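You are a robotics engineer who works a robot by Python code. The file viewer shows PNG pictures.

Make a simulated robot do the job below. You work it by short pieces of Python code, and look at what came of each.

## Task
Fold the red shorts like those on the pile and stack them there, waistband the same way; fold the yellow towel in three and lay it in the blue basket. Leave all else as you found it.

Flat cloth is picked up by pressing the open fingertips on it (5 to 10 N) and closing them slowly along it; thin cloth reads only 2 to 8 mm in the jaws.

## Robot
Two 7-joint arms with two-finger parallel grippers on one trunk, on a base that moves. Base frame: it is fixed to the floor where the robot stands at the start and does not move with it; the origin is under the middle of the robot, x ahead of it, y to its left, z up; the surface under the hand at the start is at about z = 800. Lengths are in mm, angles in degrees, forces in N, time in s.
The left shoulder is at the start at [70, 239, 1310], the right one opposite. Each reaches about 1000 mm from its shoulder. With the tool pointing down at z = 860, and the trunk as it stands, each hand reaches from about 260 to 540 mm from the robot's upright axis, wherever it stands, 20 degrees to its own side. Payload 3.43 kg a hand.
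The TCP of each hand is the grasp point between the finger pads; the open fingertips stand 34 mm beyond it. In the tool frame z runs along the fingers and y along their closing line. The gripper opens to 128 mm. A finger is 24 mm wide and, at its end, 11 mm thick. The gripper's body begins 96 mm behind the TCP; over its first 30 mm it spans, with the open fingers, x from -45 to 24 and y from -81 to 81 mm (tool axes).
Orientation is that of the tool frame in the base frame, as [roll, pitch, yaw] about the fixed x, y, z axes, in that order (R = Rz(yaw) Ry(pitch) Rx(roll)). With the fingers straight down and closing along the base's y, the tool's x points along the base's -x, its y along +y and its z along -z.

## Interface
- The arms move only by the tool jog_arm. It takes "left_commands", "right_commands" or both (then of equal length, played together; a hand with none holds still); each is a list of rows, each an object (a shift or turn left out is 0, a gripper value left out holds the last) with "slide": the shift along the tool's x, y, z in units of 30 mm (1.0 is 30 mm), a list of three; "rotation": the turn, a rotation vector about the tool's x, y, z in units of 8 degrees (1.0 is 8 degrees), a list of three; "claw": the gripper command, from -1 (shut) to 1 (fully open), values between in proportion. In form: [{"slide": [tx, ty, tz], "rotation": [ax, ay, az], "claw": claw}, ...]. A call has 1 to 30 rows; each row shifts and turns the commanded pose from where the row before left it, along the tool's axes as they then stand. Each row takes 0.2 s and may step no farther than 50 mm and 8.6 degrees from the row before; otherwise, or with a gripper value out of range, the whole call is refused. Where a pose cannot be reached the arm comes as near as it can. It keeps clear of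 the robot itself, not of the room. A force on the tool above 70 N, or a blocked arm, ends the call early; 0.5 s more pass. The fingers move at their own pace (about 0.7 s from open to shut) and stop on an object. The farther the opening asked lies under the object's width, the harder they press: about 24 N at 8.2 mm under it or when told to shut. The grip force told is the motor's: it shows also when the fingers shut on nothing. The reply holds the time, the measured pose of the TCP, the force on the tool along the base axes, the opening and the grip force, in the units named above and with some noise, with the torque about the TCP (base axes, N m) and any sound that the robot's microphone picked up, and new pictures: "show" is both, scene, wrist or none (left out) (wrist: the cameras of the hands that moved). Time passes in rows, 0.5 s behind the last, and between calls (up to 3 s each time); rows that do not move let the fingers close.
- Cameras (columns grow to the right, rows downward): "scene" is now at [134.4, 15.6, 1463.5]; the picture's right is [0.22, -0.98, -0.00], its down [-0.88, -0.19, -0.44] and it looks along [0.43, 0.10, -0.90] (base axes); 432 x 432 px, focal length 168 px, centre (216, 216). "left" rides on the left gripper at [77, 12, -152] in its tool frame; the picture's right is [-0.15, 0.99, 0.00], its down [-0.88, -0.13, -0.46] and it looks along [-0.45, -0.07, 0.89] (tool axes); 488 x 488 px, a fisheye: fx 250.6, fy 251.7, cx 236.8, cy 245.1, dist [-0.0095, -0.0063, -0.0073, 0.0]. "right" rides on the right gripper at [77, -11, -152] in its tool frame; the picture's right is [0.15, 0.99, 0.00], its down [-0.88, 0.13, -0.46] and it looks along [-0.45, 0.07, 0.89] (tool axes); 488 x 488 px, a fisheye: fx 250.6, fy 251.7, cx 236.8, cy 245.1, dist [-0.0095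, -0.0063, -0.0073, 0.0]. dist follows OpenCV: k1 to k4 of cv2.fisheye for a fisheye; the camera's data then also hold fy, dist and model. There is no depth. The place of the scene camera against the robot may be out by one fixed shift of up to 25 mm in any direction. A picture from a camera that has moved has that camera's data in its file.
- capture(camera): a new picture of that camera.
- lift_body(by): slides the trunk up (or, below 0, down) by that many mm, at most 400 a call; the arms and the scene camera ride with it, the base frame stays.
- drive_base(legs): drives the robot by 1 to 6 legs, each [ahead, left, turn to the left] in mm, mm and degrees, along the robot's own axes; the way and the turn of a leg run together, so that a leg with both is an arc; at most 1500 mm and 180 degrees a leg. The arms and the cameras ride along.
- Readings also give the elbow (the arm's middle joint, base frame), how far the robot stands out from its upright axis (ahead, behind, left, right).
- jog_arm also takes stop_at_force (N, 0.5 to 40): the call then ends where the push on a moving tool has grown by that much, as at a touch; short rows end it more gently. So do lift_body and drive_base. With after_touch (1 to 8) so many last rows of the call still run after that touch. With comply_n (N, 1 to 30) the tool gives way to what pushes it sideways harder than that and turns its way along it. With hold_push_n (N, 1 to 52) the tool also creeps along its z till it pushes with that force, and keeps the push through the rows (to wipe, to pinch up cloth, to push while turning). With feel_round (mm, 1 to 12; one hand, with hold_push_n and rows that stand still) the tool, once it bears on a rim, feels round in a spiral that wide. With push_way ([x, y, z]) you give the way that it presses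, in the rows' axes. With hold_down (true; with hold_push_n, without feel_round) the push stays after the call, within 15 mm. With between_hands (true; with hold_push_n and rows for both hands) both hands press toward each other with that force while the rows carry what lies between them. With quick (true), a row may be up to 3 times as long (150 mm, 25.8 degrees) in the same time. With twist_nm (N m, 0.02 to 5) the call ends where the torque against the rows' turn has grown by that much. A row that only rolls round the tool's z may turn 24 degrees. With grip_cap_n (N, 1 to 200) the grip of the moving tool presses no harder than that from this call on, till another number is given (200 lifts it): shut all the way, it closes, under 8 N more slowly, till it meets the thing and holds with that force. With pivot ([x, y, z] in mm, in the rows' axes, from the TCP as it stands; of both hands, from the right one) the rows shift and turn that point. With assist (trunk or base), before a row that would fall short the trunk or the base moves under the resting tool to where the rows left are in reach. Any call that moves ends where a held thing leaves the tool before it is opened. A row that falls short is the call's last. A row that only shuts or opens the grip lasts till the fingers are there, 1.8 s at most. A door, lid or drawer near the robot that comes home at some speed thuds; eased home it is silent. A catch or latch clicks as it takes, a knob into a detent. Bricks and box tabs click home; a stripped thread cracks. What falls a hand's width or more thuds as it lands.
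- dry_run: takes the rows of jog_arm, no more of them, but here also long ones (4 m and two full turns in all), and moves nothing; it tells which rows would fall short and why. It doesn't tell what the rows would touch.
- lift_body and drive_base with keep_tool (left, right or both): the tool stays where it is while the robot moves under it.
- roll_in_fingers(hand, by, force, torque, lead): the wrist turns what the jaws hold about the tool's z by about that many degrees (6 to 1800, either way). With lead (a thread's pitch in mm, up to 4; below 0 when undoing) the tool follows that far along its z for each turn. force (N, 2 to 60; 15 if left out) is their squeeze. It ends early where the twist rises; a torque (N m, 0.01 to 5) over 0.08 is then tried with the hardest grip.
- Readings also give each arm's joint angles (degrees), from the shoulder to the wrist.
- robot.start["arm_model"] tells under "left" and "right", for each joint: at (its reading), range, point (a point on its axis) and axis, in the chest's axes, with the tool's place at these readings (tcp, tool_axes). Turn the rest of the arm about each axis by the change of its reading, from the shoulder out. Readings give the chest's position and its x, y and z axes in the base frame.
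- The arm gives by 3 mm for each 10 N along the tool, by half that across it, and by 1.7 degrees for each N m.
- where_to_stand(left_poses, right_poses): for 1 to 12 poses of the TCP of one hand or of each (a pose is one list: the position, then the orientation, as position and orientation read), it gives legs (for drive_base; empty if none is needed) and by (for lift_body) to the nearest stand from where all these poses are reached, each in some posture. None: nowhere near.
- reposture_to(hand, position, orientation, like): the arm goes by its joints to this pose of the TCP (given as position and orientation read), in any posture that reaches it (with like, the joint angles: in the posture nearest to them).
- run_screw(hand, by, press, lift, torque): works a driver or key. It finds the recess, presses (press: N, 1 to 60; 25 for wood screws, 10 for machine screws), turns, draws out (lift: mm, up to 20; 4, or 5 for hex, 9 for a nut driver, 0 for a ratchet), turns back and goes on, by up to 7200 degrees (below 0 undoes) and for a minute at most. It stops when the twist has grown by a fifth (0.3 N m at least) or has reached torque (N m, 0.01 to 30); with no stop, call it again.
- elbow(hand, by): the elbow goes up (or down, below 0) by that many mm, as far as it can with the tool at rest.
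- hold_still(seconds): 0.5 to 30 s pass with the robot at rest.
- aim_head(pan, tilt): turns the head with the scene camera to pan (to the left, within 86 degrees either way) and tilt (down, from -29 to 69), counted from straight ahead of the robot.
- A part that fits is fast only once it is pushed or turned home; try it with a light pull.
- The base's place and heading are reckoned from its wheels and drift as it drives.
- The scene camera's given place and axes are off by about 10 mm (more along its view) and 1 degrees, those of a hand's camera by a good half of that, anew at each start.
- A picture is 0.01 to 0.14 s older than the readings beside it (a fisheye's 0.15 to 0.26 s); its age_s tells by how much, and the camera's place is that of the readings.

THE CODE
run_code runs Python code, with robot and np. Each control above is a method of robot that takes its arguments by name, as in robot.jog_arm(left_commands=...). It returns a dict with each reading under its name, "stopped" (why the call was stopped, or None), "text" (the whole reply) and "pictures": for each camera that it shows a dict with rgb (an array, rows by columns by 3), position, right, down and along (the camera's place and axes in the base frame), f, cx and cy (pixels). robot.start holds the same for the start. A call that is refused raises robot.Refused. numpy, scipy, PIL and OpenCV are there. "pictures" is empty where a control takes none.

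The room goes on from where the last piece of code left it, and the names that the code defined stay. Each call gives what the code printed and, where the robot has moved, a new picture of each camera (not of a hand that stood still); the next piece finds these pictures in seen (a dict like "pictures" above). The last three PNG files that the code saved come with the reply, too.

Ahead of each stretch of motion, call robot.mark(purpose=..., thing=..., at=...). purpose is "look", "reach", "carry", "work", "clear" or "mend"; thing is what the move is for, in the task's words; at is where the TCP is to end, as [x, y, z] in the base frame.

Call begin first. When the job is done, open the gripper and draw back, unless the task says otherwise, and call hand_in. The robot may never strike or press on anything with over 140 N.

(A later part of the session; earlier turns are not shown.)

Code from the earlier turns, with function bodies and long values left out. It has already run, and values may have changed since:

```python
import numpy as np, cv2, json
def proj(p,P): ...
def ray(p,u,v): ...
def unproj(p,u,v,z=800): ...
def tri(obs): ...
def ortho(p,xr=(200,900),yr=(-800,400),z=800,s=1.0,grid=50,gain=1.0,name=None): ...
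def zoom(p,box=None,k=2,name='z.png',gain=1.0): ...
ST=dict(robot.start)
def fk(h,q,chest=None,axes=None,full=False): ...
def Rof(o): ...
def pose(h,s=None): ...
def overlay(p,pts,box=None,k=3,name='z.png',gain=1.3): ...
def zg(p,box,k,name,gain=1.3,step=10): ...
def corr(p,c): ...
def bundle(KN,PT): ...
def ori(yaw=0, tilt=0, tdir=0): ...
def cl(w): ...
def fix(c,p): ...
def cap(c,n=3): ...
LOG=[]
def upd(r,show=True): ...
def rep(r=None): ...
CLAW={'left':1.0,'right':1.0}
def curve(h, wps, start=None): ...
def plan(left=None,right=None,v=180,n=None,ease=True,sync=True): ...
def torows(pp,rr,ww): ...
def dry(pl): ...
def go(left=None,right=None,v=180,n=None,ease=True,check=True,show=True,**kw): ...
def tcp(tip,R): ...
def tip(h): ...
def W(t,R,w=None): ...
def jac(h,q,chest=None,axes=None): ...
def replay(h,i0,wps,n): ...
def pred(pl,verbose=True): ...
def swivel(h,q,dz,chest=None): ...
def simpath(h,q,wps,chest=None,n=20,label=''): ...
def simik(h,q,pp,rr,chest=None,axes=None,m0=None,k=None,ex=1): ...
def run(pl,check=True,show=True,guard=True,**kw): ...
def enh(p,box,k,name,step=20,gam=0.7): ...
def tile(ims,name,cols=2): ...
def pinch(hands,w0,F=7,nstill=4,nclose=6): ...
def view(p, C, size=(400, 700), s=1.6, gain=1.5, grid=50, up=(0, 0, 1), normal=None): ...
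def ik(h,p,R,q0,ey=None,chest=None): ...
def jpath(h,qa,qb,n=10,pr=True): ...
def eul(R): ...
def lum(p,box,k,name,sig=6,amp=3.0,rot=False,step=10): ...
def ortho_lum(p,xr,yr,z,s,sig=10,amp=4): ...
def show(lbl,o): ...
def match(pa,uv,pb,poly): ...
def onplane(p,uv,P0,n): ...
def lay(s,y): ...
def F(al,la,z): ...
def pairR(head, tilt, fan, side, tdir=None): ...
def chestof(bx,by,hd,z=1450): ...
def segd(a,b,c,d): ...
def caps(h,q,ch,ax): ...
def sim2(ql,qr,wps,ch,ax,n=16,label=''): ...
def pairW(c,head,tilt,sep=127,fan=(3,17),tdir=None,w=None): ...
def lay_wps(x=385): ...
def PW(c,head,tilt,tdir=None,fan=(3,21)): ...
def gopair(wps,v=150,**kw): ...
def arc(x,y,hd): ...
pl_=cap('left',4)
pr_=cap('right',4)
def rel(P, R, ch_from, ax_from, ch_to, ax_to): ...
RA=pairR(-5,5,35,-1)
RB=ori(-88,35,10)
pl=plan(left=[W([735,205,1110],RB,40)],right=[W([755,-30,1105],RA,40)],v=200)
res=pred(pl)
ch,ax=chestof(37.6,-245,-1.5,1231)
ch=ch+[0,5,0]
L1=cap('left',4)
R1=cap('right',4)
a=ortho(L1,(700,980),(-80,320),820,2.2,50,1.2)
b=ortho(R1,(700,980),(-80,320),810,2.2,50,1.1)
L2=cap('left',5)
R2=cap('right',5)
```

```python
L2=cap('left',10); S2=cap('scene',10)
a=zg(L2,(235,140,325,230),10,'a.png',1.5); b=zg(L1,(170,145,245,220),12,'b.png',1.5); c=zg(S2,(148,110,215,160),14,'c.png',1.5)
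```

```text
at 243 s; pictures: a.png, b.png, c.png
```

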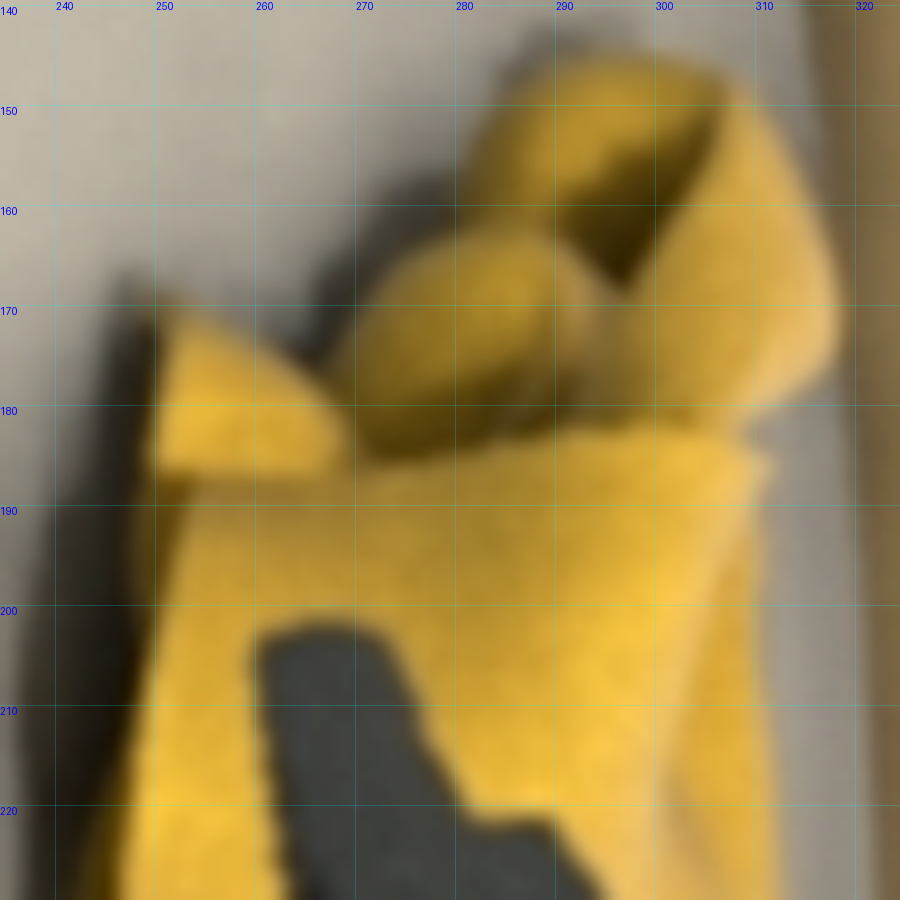

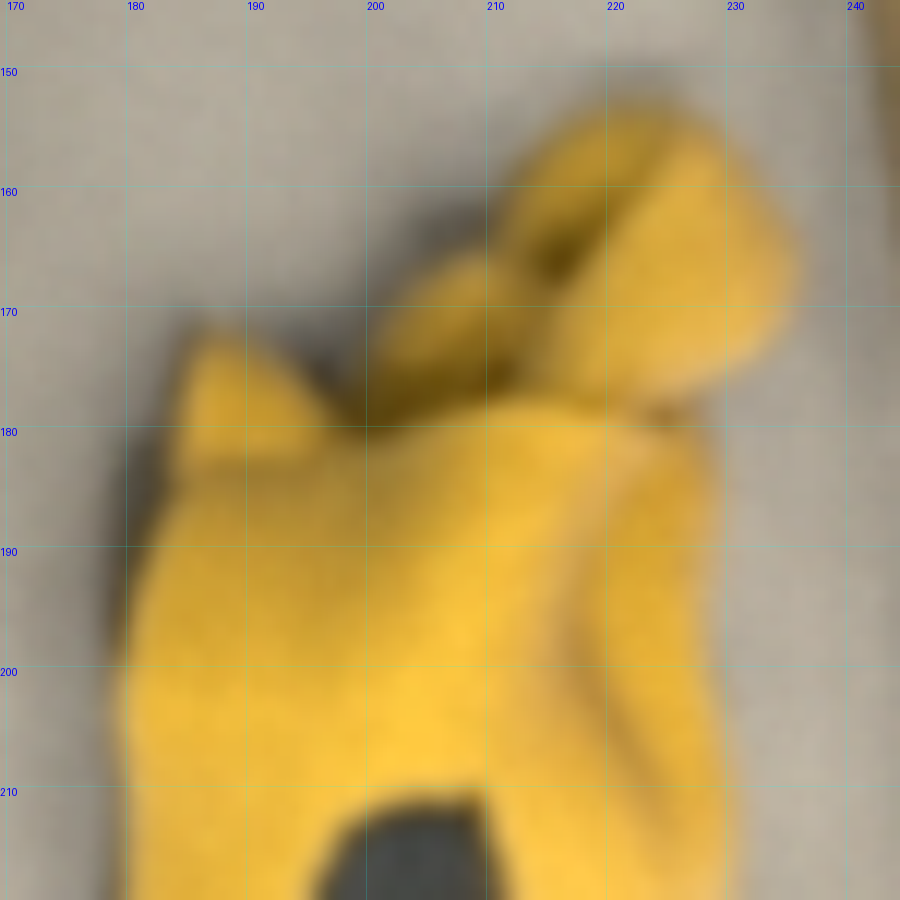

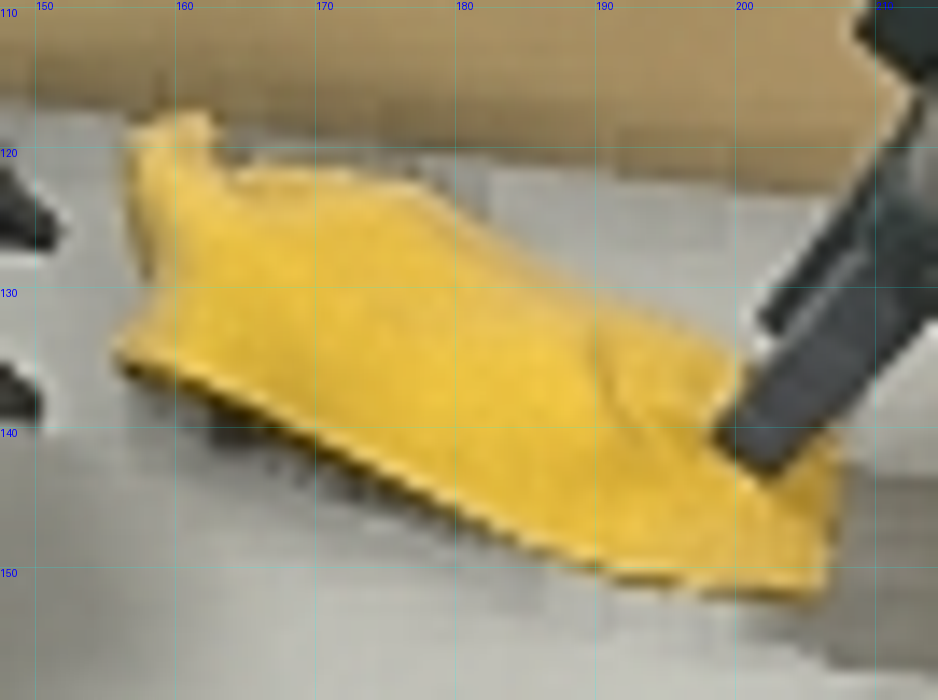

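```python
np.set_printoptions(precision=1,suppress=True)
print([p['position'].round() for p in (pl_,L1,L2,R1,R2,S2)])
print('B',tri([(L2,253.8,187.3),(L1,185.5,183),(pl_,269.5,31.5)]))
print('T',tri([(L2,250.5,169),(L1,186,171.5),(pl_,263.5,23.5)]))
print('T2',tri([(L2,249.3,186.5),(L1,183.7,183.5),(pl_,265.2,31)]))
print('T3',tri([(L2,269,186),(L1,197,181),(pl_,279,28)]))
print('far',tri([(L2,298,182),(L1,213,178),(pl_,300,20.5)]))
print('A',tri([(R2,244.3,152),(R1,263.5,74.5),(pr_,177,173.5)]),unproj(R2,244.3,152,803))
# near edge as seen by pl_ against L2, L1
def edge_pts(p,rows,lo,hi):
    im=p['rgb'].astype(float); y=(im[...,0]+im[...,1])/2-im[...,2]; out=[]
    for v in rows:
        s=y[v,lo:hi]; th=0.6*s.max(); i=np.argmax(s>th); out.append((lo+i-1+(th-s[i-1])/(s[i]-s[i-1]),v))
    return out
E0=edge_pts(pl_,range(33,166,1),255,305); E2=edge_pts(L2,range(189,304,4),225,256)
for u,v in E2:
    best=min(((tri([(L2,u,v),(pl_,a,b)])) for a,b in E0),key=lambda t:t[1][0]); print(round(u,1),v,best[0],round(best[1][0],1))
```

```text
[array([ 495.,  178., 1130.]), array([ 631.,  258., 1278.]), array([ 632.,  257., 1064.]), array([ 743., -203., 1209.]), array([ 743., -203.,  995.]), array([ 160., -213., 1392.])]
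B (array([807.3, 211.4, 826.4]), [np.float64(1.4500519762989879), np.float64(0.8472474699869689), np.float64(2.2803949210210233)])
T (array([819.7, 231.5, 809. ]), [np.float64(0.9151810592871598), np.float64(0.4726958116972912), np.float64(1.3439770927520953)])
T2 (array([804.2, 212.8, 822.2]), [np.float64(1.3363013052340469), np.float64(2.91521807108241), np.float64(4.217856546662514)])
T3 (array([828. , 211.1, 831. ]), [np.float64(2.7688169329284653), np.float64(2.4713007953024477), np.float64(4.64659978113775)])
far (array([846.6, 213.9, 863.3]), [np.float64(2.1329144325020284), np.float64(2.777595530781575), np.float64(4.278550998407917)])
A (array([764.4, -37.5, 803.9]), [np.float64(2.1184583488738062), np.float64(0.7914813997430501), np.float64(1.6984493991036942)]) [763.2 -39.1 803. ]
249.1 189 [806.2 207.8 821.2] 1.0
250.1 193 [813.3 201.2 810.7] 0.0
250.7 197 [819.1 194.  803.1] 0.2
250.4 201 [815.2 189.9 806.1] 0.1
249.8 205 [814.9 184.5 804.2] 0.1
249.0 209 [813.9 179.1 802.7] 0.0
248.3 213 [809.4 175.4 806.3] 0.1
247.8 217 [808.6 170.  805.2] 0.1
247.1 221 [804.3 166.4 808.7] 0.0
246.5 225 [803.2 161.1 807.6] 0.0
246.2 229 [805.8 153.8 801.8] 0.0
245.8 233 [811.2 144.3 791.3] 0.1
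245.3 237 [816.2 134.4 781.1] 0.1
244.4 241 [810.5 131.3 785.7] 0.1
243.7 245 [811.6 123.6 781.1] 0.1
243.1 249 [809.5 118.1 781.2] 0.0
242.4 253 [804.  115.3 786.1] 0.1
241.6 257 [801.5 110.1 786.8] 0.0
240.9 261 [801.7 102.4 782.8] 0.0
240.0 265 [798.6  97.4 783.6] 0.0
239.4 269 [796.   92.2 784.4] 0.1
238.6 273 [795.6  84.6 781.1] 0.1
237.9 277 [797.6  74.  773.7] 0.1
237.3 281 [794.6  68.9 775.3] 0.1
236.4 285 [791.   64.2 777.1] 0.1
235.7 289 [787.5  59.4 778.9] 0.0
235.0 293 [784.1  54.7 780.8] 0.0
234.5 297 [783.2  46.9 778.9] 0.1
234.0 301 [779.9  42.2 781.2] 0.1
at 243 s; pictures: none, as the robot has not moved
```

```python
RA=pairR(-1,4,35,-1); RB=ori(-88,47,8)
pl=plan(left=[W([780,192,850],RB,40)],right=[W([778,-15,826],RA,38)],v=120)
res=pred(pl); print(dry(pl), len(pl['left'][0]))
```

```text
left elbow y 217.0 242.0 zmin 903.0 end [273. 217. 903.] q [ 20.  32.  -5. 102.  20. -73. -77.] margin [ 86.  55. 142.  37. 136.  23.  95.]
right elbow y -449.0 -380.0 zmin 1124.0 end [ 502. -380. 1124.] q [ 74. -11. -91.  35. 106. -52. -56.] margin [ 89.  12.  51.  33.  58.  63. 116.]
every row is in reach 6
at 243 s; pictures: scene
```

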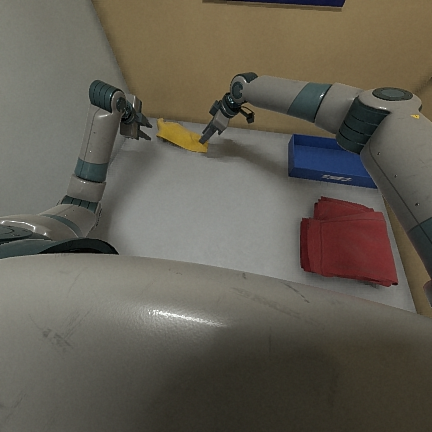

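```python
RB=ori(-88,44,8)
robot.mark(purpose='reach',thing='yellow towel',at=tcp([778,-15,826],RA).tolist())
pl=plan(left=[W([780,192,851],RB,40)],right=[W([778,-15,826],RA,38)],v=110)
pred(pl); r=run(pl)
L3=cap('left',10); R3=cap('right',5)
zg(L3,(185,120,325,260),7,'a.png',1.5); zoom(R3,(150,130,330,310),5,'b.png',1.2)
```

```text
left elbow y 218.0 243.0 zmin 910.0 end [285. 218. 910.] q [ 22.  32.  -5. 101.  22. -77. -77.] margin [ 88.  55. 142.  37. 136.  22.  95.]
right elbow y -450.0 -380.0 zmin 1124.0 end [ 502. -380. 1124.] q [ 74. -11. -91.  35. 106. -52. -56.] margin [ 89.  12.  51.  33.  58.  63. 116.]
t 244.5 stopped None base [37.4, -245.1, -1.5] chest [42.2, -241.2, 1236.6] out [800.0, 300.0, 550.0, 310.0]
  left [756.1, 189.1, 874.4] [136.1, -4.3, 94.0] F [0.4, 0.8, -1.5] w 39.0 g 0.0 elb [284.0, 218.0, 912.0] q [21.9, 32.5, -5.8, 101.4, 21.4, -76.4, -76.2]
  right [776.9, -33.4, 852.1] [-175.2, 35.1, -88.2] F [-0.2, 0.4, 1.2] w 38.0 g 0.1 elb [501.0, -380.0, 1120.0] q [73.6, -11.0, -89.4, 34.1, 104.6, -52.7, -56.9]
  > left joints allow a turn about the tool's z of: [180.0, -190.0]
  > right joints allow a turn about the tool's z of: [230.0, -110.0]
  > stops so far: 1
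at 244 s; pictures: scene, right, left, a.png, b.png
```

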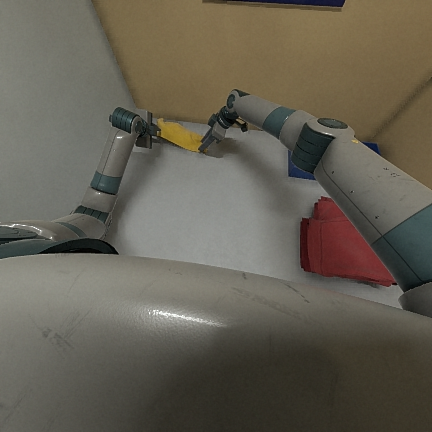

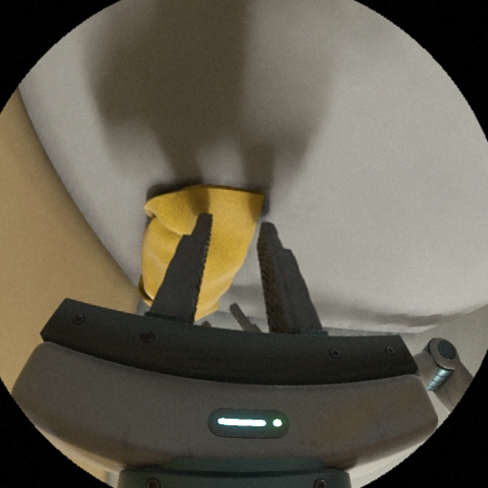

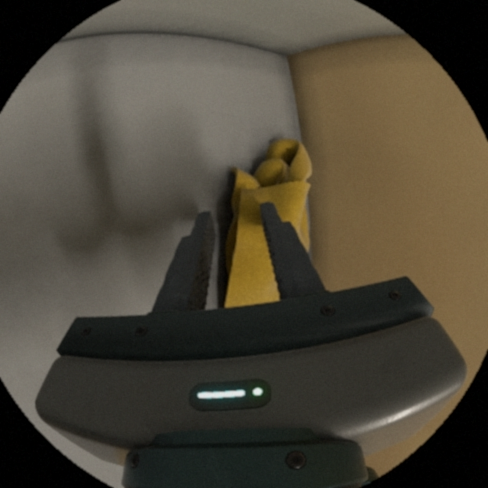

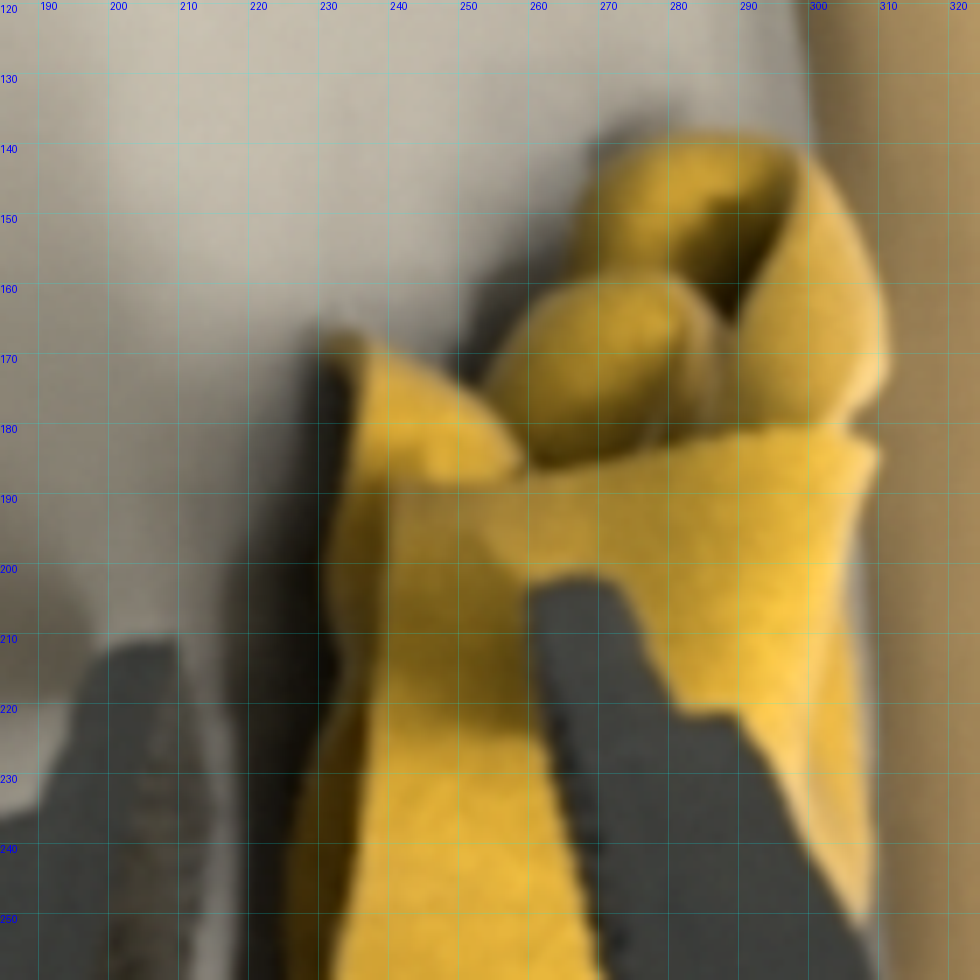

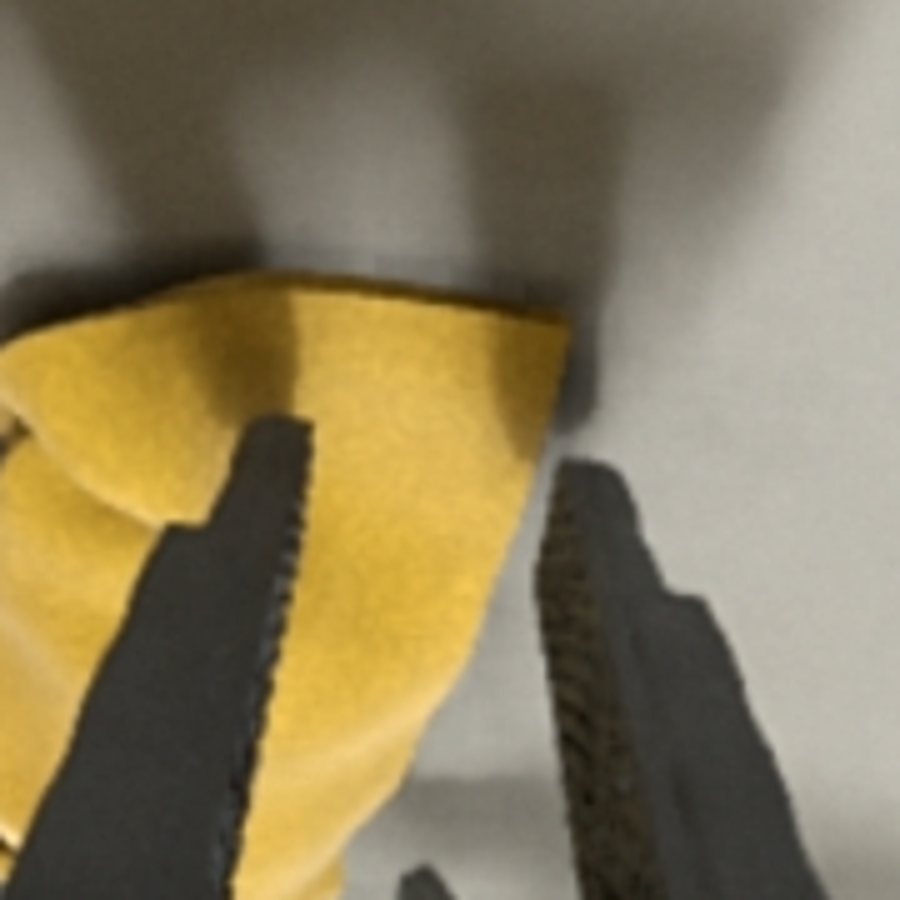

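```python
print(L3['position'])
print('B',tri([(L3,239.7,189),(L2,253.8,187.3),(L1,185.5,183)]))
print('T',tri([(L3,235.5,168.5),(L2,250.5,169),(L1,186,171.5)]))
a=ortho(R1,(750,880),(100,260),826,6,10,1.2); b=ortho(L1,(750,880),(100,260),826,6,10,1.5); c=ortho(L3,(750,880),(100,260),826,6,10,1.6); d=ortho(L2,(750,880),(100,260),826,6,10,1.6)
tile([a,b],'a.png',1); tile([c,d],'b.png',1)
```

```text
[651.  245.6 998.6]
B (array([806.7, 210.7, 829. ]), [np.float64(0.3084695131015243), np.float64(0.09173867443428062), np.float64(0.27104950234890474)])
T (array([817.5, 230.4, 814.5]), [np.float64(2.033297120853355), np.float64(1.337024725640314), np.float64(1.1778331708364431)])
at 244 s; pictures: a.png, b.png
```

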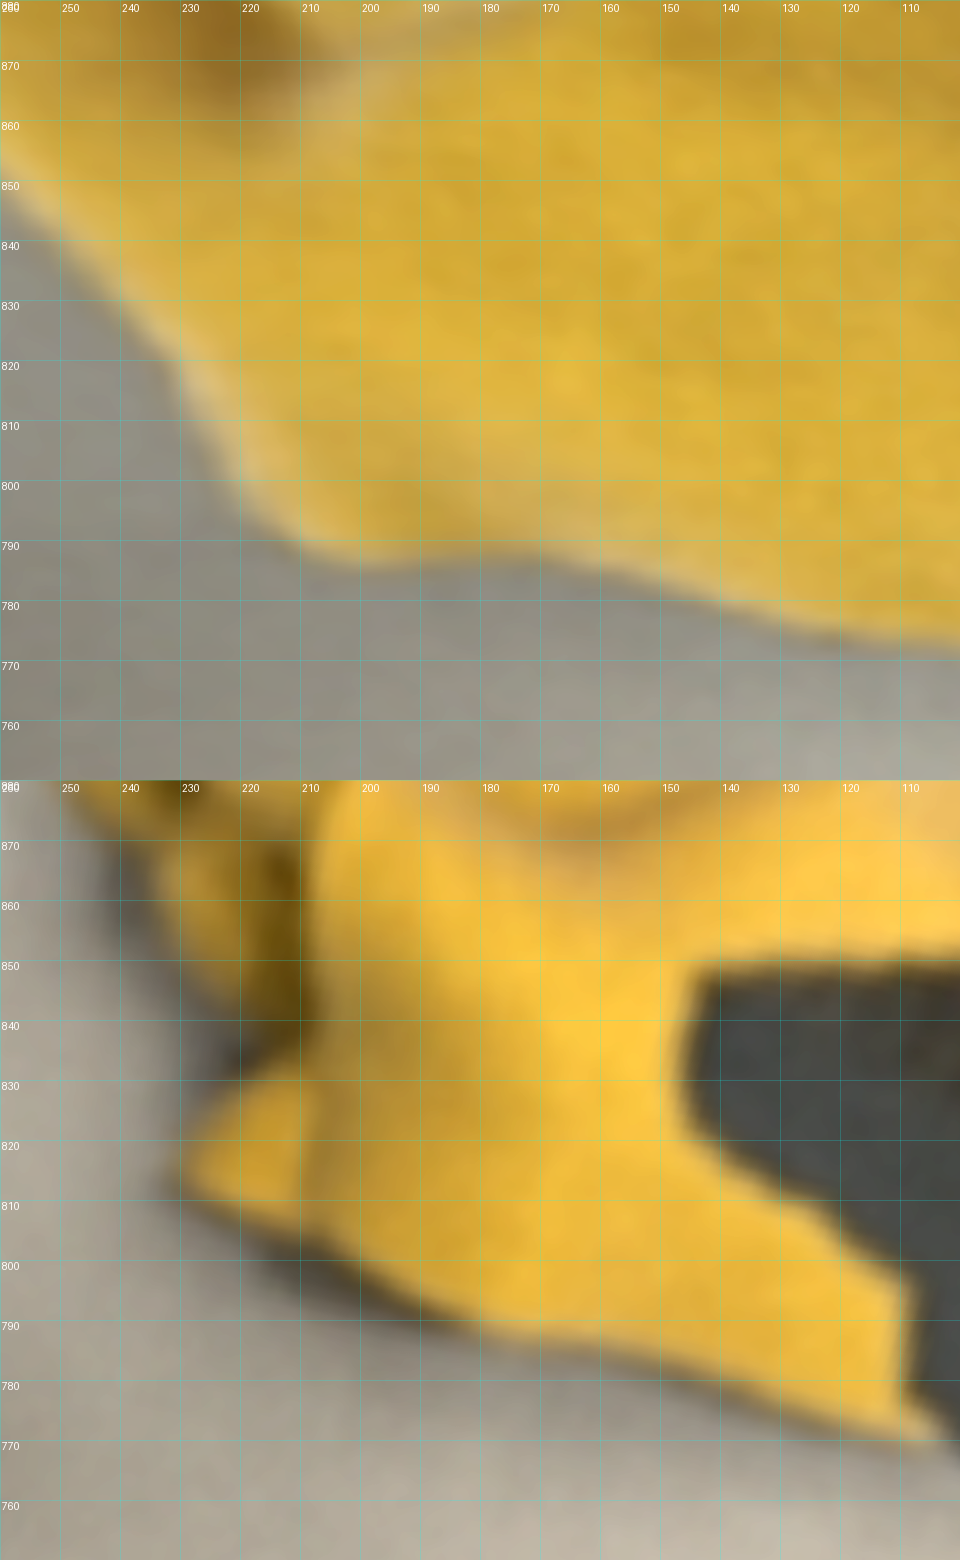

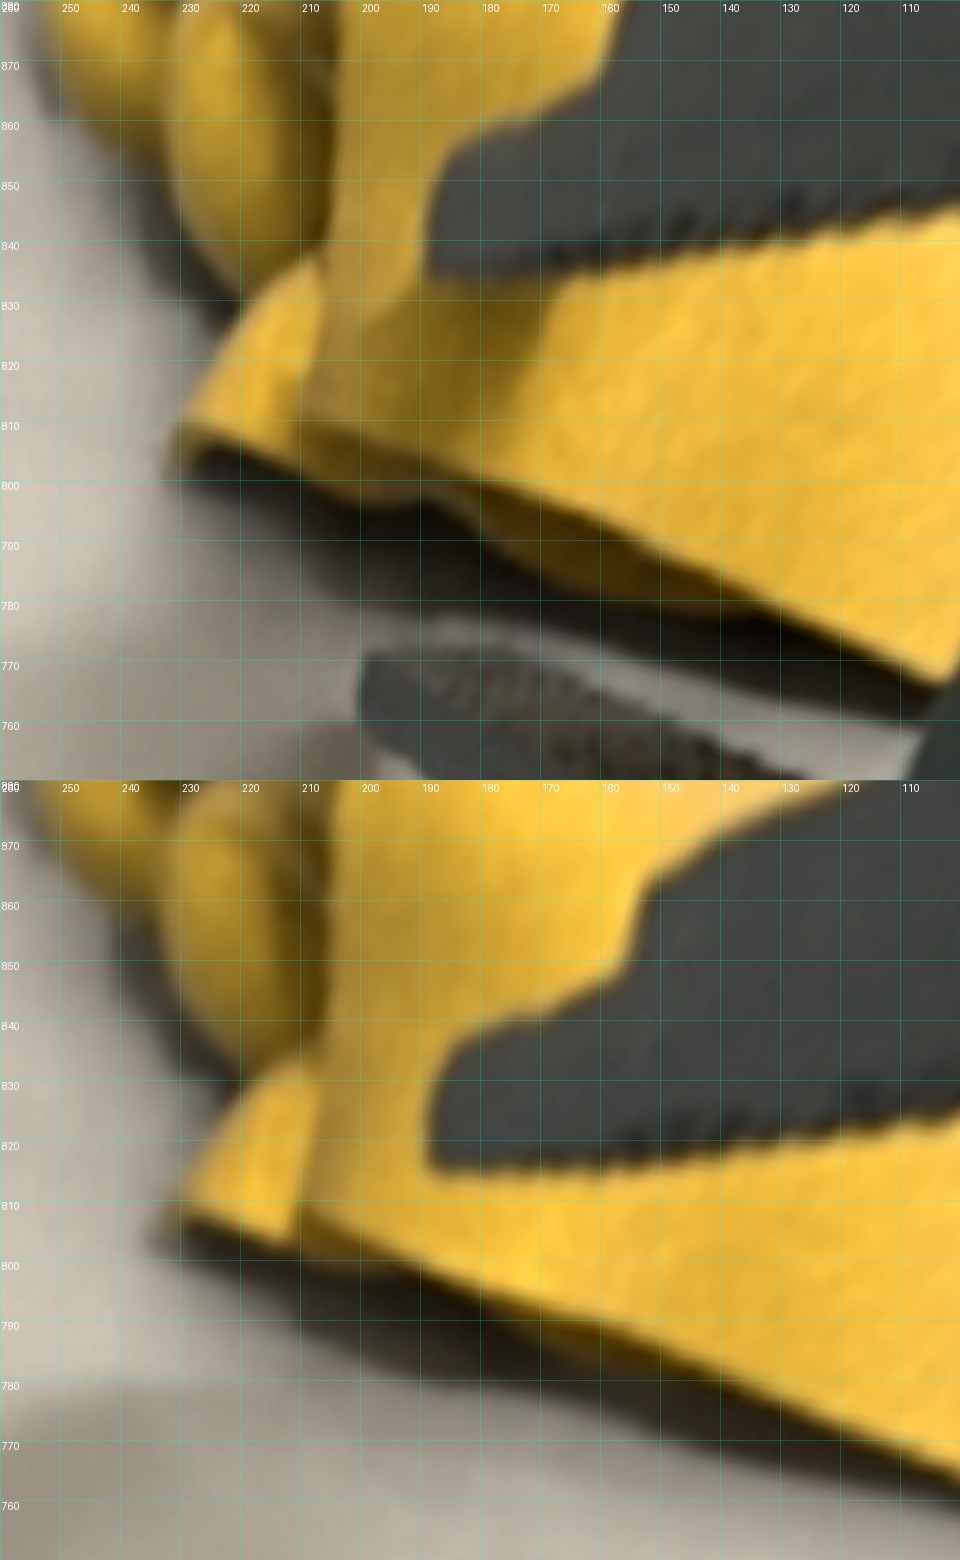

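```python
print('A',unproj(R3,263.6,194.2,803.5),tri([(R3,263.6,194.2),(R2,244.3,152),(R1,263.5,74.5)]))
print('edge',unproj(R3,256,222,803.5),unproj(R3,210,188,804))
print(tip('right'),tip('left'))
p,R=pose('right'); t=tip('right')
for s in(-1,1):
    for k in (-10,10):
        P=t+s*19*R[:,1]+k*R[:,0]; print(s,k,P,proj(R3,P))
ortho(R3,(730,850),(-70,60),804,6,10,1.2,'a.png')
```

```text
A [765.  -40.5 803.5] (array([764.5, -35.4, 798.9]), [np.float64(0.1763727982533124), np.float64(0.8649016561457346), np.float64(0.9606679553956501)])
edge [764.   -1.4 803.5] [806.2 -36.3 804. ]
[779.1 -13.8 824.4] [779.5 192.6 850. ]
-1 -10 [797.8  -6.  831.4] [212.2 239.4]
-1 10 [798.3 -22.3 819.9] [215.  216.5]
1 -10 [759.9  -5.3 828.8] [258.  245.8]
1 10 [760.4 -21.7 817.3] [262.8 223.5]
at 244 s; pictures: a.png
```

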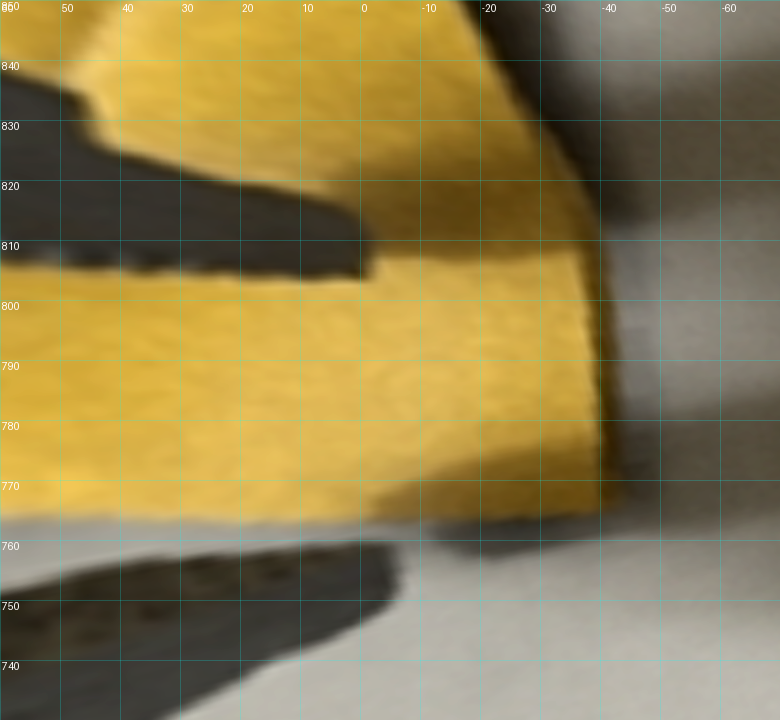

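```python
RB=ori(-90,47,8)
robot.mark(purpose='reach',thing='yellow towel',at=tcp([781,-18,812],RA).tolist())
pl=plan(left=[W([799,190,835],RB,50)],right=[W([781,-18,812.5],RA,38)],v=50,n=5)
pred(pl); r=run(pl); print(tip('left'),tip('right'))
L4=cap('left',6)
zg(L4,(185,120,325,260),7,'a.png',1.8)
```

```text
left elbow y 213.0 219.0 zmin 907.0 end [285. 213. 907.] q [ 22.  31.  -7.  98.  19. -70. -78.] margin [ 88.  54. 140.  43. 143.  39.  94.]
right elbow y -375.0 -371.0 zmin 1115.0 end [ 498. -371. 1115.] q [ 73. -12. -89.  31. 105. -53. -60.] margin [ 97.  11.  58.  29.  59.  62. 112.]
t 246.7 stopped None base [37.5, -245.1, -1.5] chest [42.2, -241.3, 1236.6] out [800.0, 300.0, 540.0, 310.0]
  left [774.5, 186.5, 858.3] [133.1, -6.0, 92.4] F [0.1, 0.8, -1.4] w 50.0 g 0.2 elb [284.0, 212.0, 908.0] q [21.8, 31.7, -7.3, 97.7, 19.4, -69.4, -78.2]
  right [777.2, -37.8, 840.7] [-175.1, 35.0, -88.2] F [-0.1, 0.5, 1.5] w 38.0 g 0.0 elb [499.0, -379.9, 1113.0] q [72.6, -11.1, -89.0, 33.1, 104.3, -52.5, -58.3]
  > left joints allow a turn about the tool's z of: [190.0, -180.0]
  > right joints allow a turn about the tool's z of: [240.0, -110.0]
  > stops so far: 1
[799.2 190.  835.2] [779.5 -18.3 813. ]
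at 247 s; pictures: scene, right, left, a.png
```

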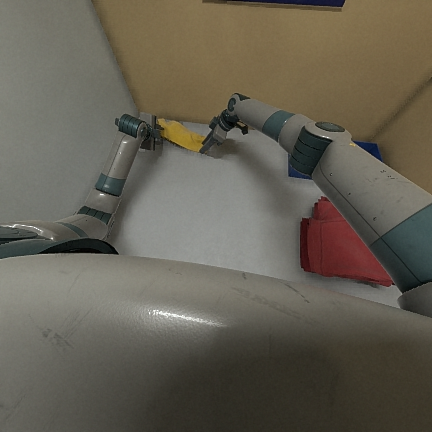

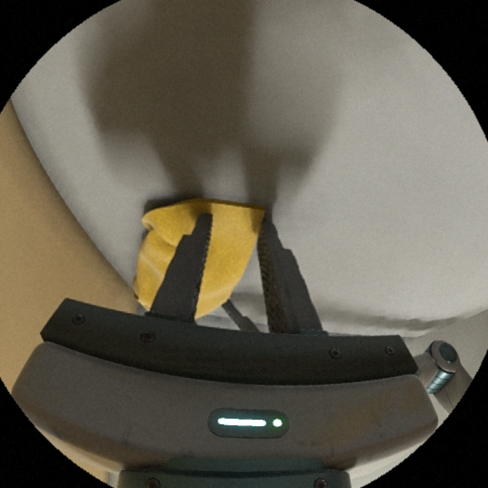

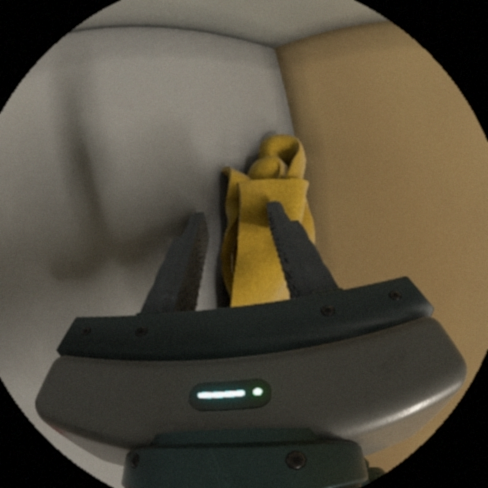

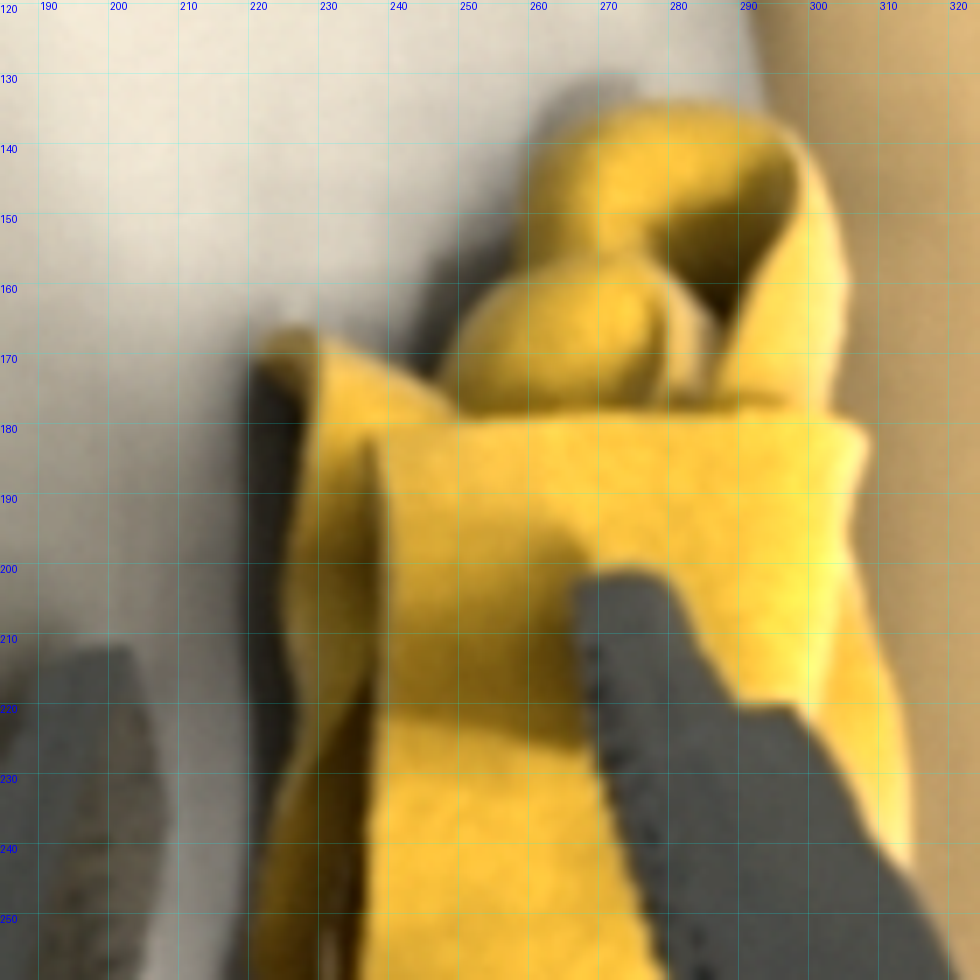

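```python
robot.mark(purpose='reach',thing='yellow towel',at=pose('left')[0].tolist())
r=robot.jog_arm(left_commands=[{'claw':cl(w)} for w in (40,30,20,10,0)]+[{'claw':-1}]*2); CLAW['left']=-1; upd(r)
robot.mark(purpose='reach',thing='yellow towel',at=pose('right')[0].tolist())
r=pinch(['right'],38,F=7); print(tip('right'))
L5=cap('left',6); R5=cap('right',6)
zg(L5,(185,120,325,280),6,'a.png',1.8); zg(R5,(170,160,310,320),6,'b.png',1.3)
```

```text
t 248.4 stopped None base [37.5, -245.1, -1.5] chest [42.3, -241.2, 1236.1] out [800.0, 300.0, 540.0, 310.0]
  left [774.1, 187.1, 858.0] [133.3, -5.8, 92.4] F [0.2, 0.5, -1.2] w 0.0 g 18.4 elb [285.0, 209.0, 907.0] q [21.7, 31.3, -6.6, 97.7, 19.6, -69.8, -78.8]
  right [776.9, -37.3, 840.8] [-175.2, 35.1, -88.2] F [0.1, 0.4, 1.4] w 38.0 g 0.1 elb [499.0, -379.9, 1113.0] q [72.6, -11.1, -89.0, 33.2, 104.3, -52.5, -58.2]
  > left joints allow a turn about the tool's z of: [190.0, -180.0]
  > stops so far: 1
t 256.8 stopped None base [37.5, -245.1, -1.5] chest [41.3, -241.5, 1236.1] out [800.0, 300.0, 540.0, 310.0]
  left [773.9, 186.9, 858.5] [133.2, -5.8, 92.4] F [-0.1, 0.5, -1.5] w 0.0 g 17.7 elb [285.0, 209.0, 906.0] q [21.8, 31.2, -6.5, 97.6, 19.5, -69.8, -78.9]
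  right [778.0, -32.3, 837.6] [-174.9, 34.8, -88.0] F [-0.6, -0.9, 8.0] w 6.5 g 2.2 elb [495.0, -366.0, 1112.0] q [72.2, -13.0, -88.1, 29.6, 104.0, -53.1, -60.1]
  > right joints allow a turn about the tool's z of: [230.0, -110.0]
  > stops so far: 1
[780.3 -12.9 809.8]
at 257 s; pictures: scene, right, left, a.png, b.png
```

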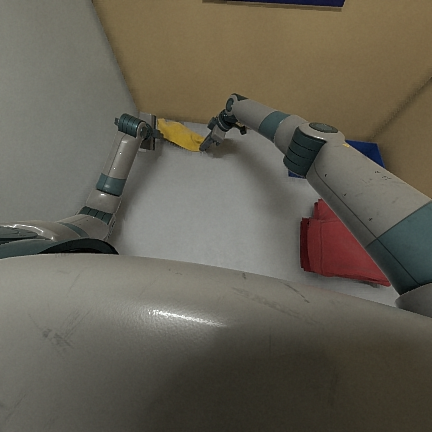

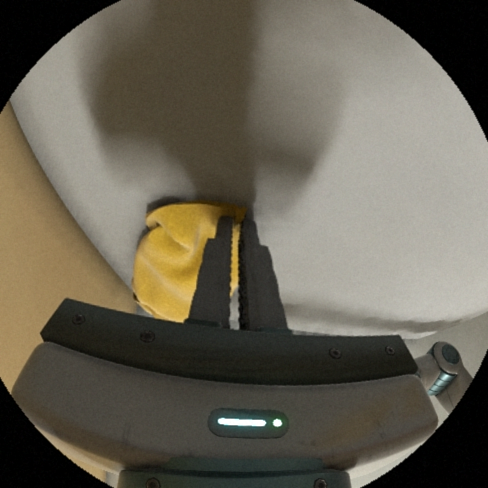

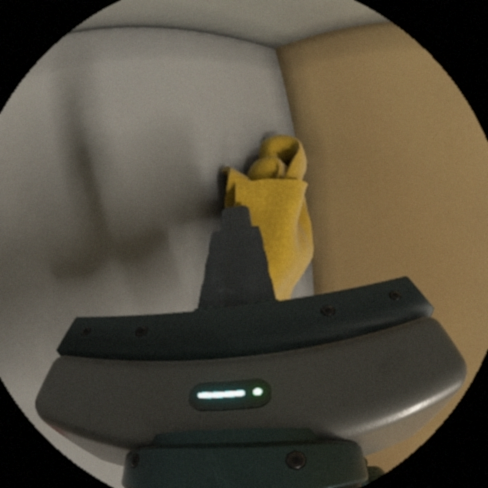

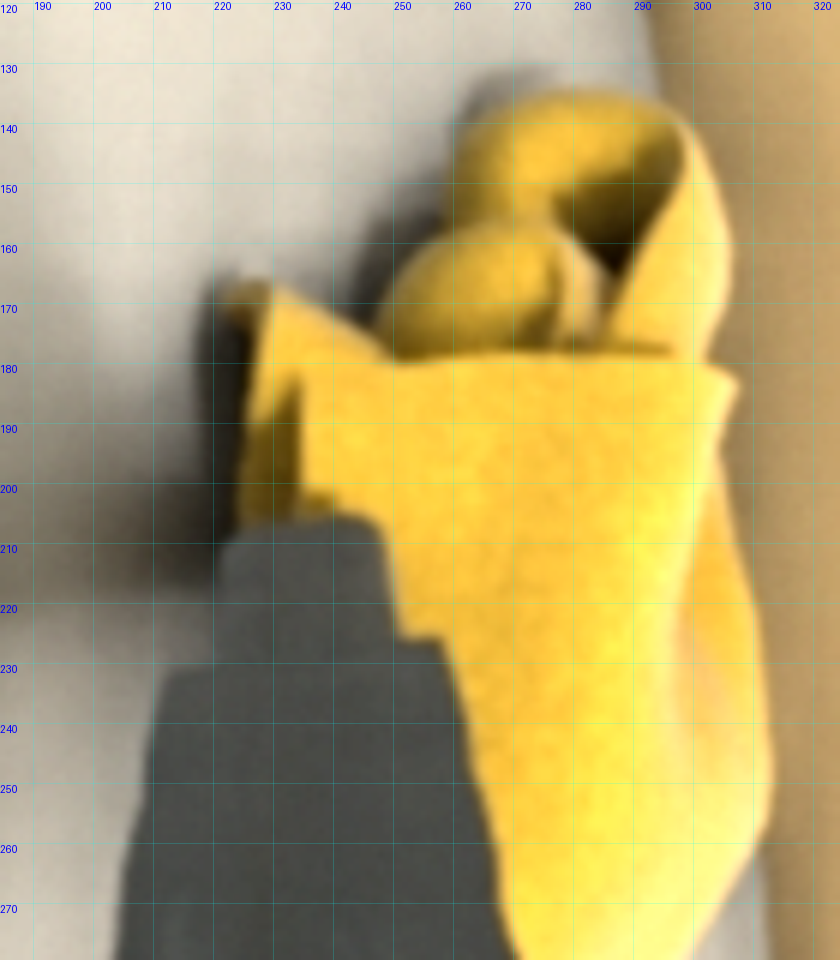

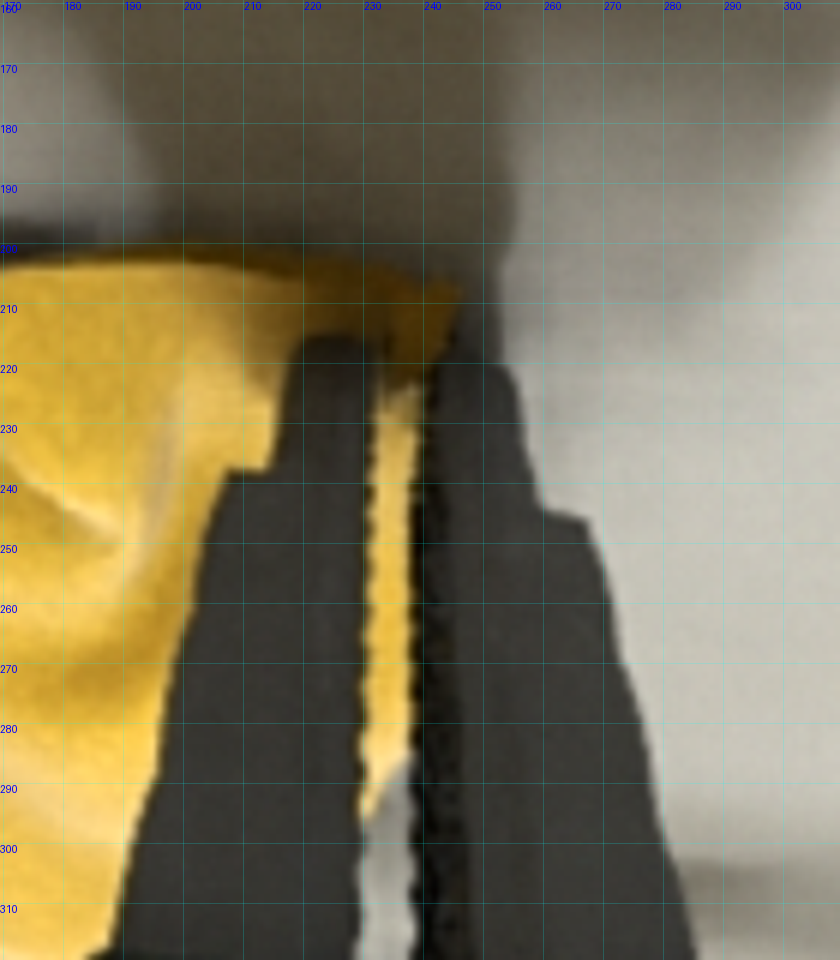

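```python
r=robot.capture(camera='right'); print(r['text'][:1500])
R5=cap('right',8); S5=cap('scene',6)
zg(R5,(170,170,290,300),8,'b.png',2.0); zg(S5,(148,105,235,165),11,'c.png',1.5)
print(LOG[-1]['text'] if 'text' in LOG[-1] else ST['text'])
```

```text
taken
t: 256.8
left_position: [773.9, 186.9, 858.5]
left_orientation: [133.2, -5.8, 92.4]
left_contact_force: [-0.1, 0.5, -1.5]
left_mean force: [0.19, 0.53, -1.5]
left_torque: [-0.1, -0.21, -0.1]
left_gripper_width: 0.0
left_gripper_force: 17.7
left_joint angles: [21.8, 31.2, -6.5, 97.6, 19.5, -69.8, -78.9]
left_elbow: [285.0, 209.0, 906.0]
right_position: [778.0, -32.3, 837.6]
right_orientation: [-174.9, 34.8, -88.0]
right_contact_force: [-0.6, -0.9, 8.0]
right_mean force: [-0.41, -0.49, 7.14]
right_torque: [0.0, 0.03, 0.03]
right_gripper_width: 6.5
right_gripper_force: 2.2
right_joint angles: [72.2, -13.0, -88.1, 29.6, 104.0, -53.1, -60.1]
right_elbow: [495.0, -366.0, 1112.0]
right joints allow a turn about the tool's z of: [230.0, -110.0]
trunk travel left (down, up): [-717.0, 223.0]
robot x, y, heading: [37.5, -245.1, -1.5]
stands out: [800.0, 300.0, 540.0, 310.0]
chest position: [41.3, -241.5, 1236.1]
chest axes: [[0.9997, -0.0247, -0.0035], [0.0247, 0.9997, -0.0016], [0.0036, 0.0015, 1.0]]
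head pan, tilt: [12.5, 63.6]
stops so far: 1
at 257 s; pictures: b.png, c.png
```

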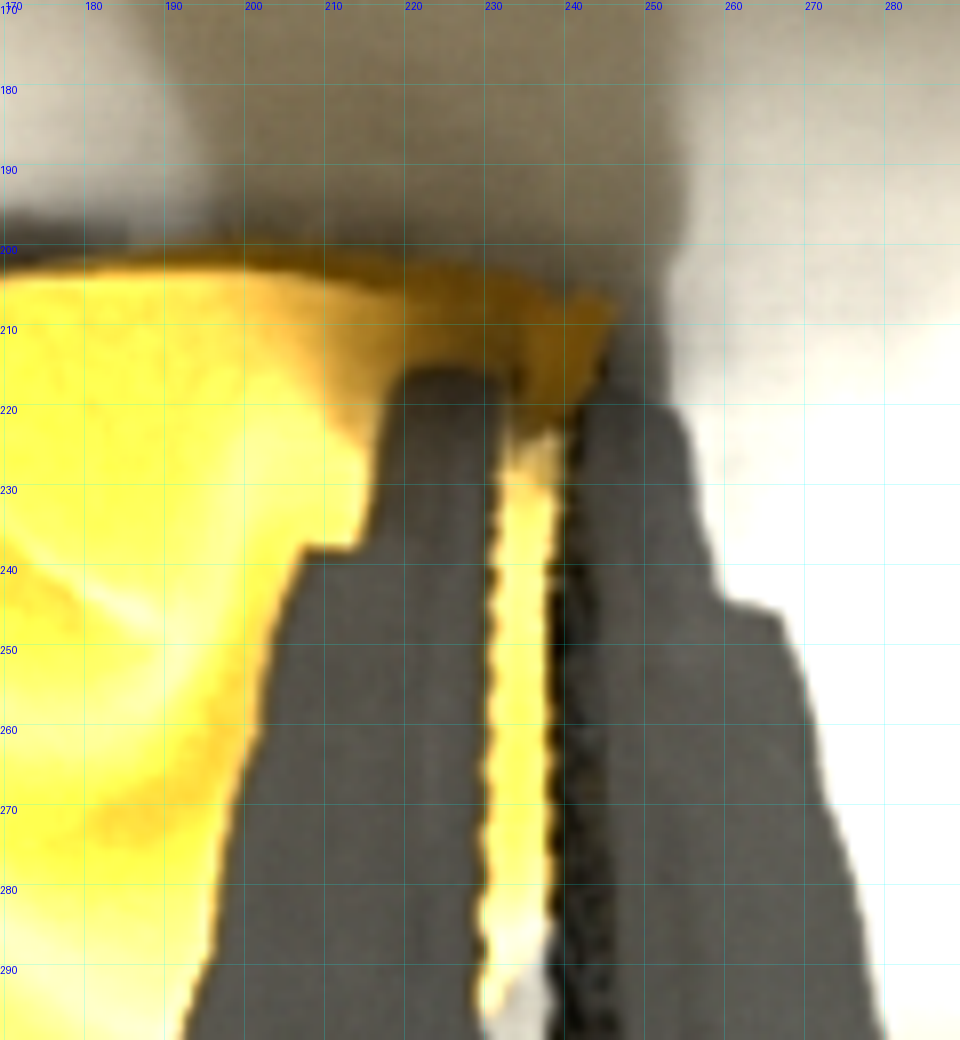

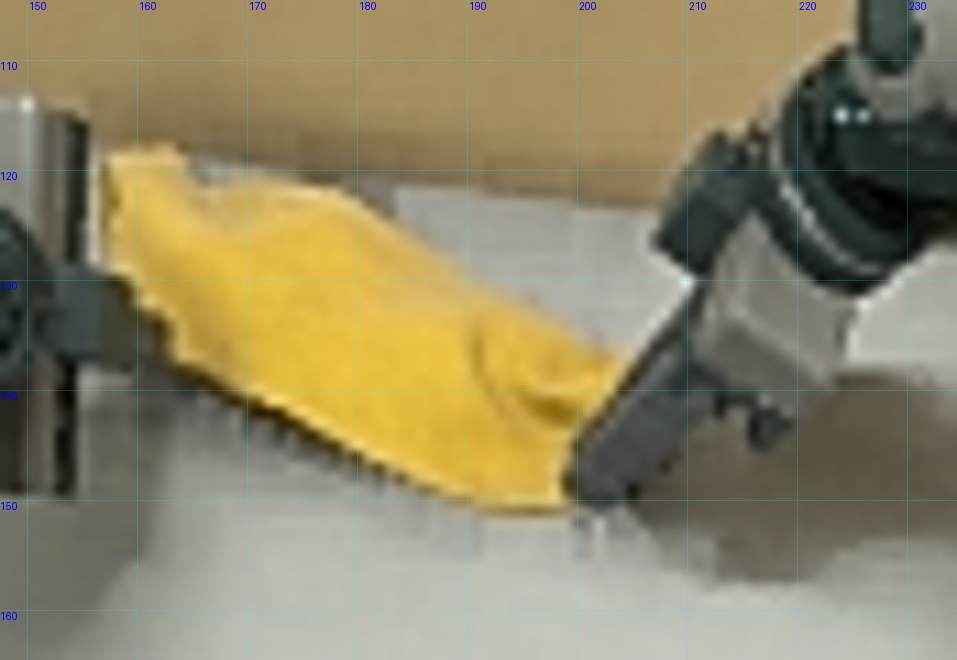

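```python
robot.mark(purpose='mend',thing='yellow towel',at=(pose('right')[0]+[-30,0,0]).tolist())
pL,RL=pose('left'); pR,RR=pose('right')
pl=plan(left=[(pL+[-15,0,22],RL,None)],right=[(pR+[-30,0,-1],RR,None)],v=50,n=5)
r=run(pl); print(tip('left'),tip('right'))
L6=cap('left',6); R6=cap('right',6)
zg(L6,(185,120,325,280),6,'a.png',1.6); zg(R6,(150,160,310,320),6,'b.png',1.4)
```

```text
t 258.3 stopped None base [37.5, -245.1, -1.5] chest [41.4, -241.6, 1236.1] out [770.0, 300.0, 550.0, 300.0]
  left [759.1, 187.3, 880.1] [133.2, -5.8, 92.4] F [0.3, 0.6, -1.7] w 0.0 g 17.8 elb [279.0, 219.0, 910.0] q [21.0, 32.7, -5.7, 102.2, 20.6, -73.4, -77.8]
  right [748.6, -32.4, 837.3] [-174.4, 35.1, -87.8] F [2.6, 0.2, 9.3] w 3.5 g 23.9 elb [505.0, -413.0, 1107.0] q [72.3, -6.5, -91.5, 46.4, 98.9, -48.6, -47.7]
  > left joints allow a turn about the tool's z of: [180.0, -180.0]
  > right joints allow a turn about the tool's z of: [230.0, -120.0]
  > stops so far: 1
[783.8 190.7 856.9] [751.2 -12.8 809.6]
at 258 s; pictures: scene, right, left, a.png, b.png
```

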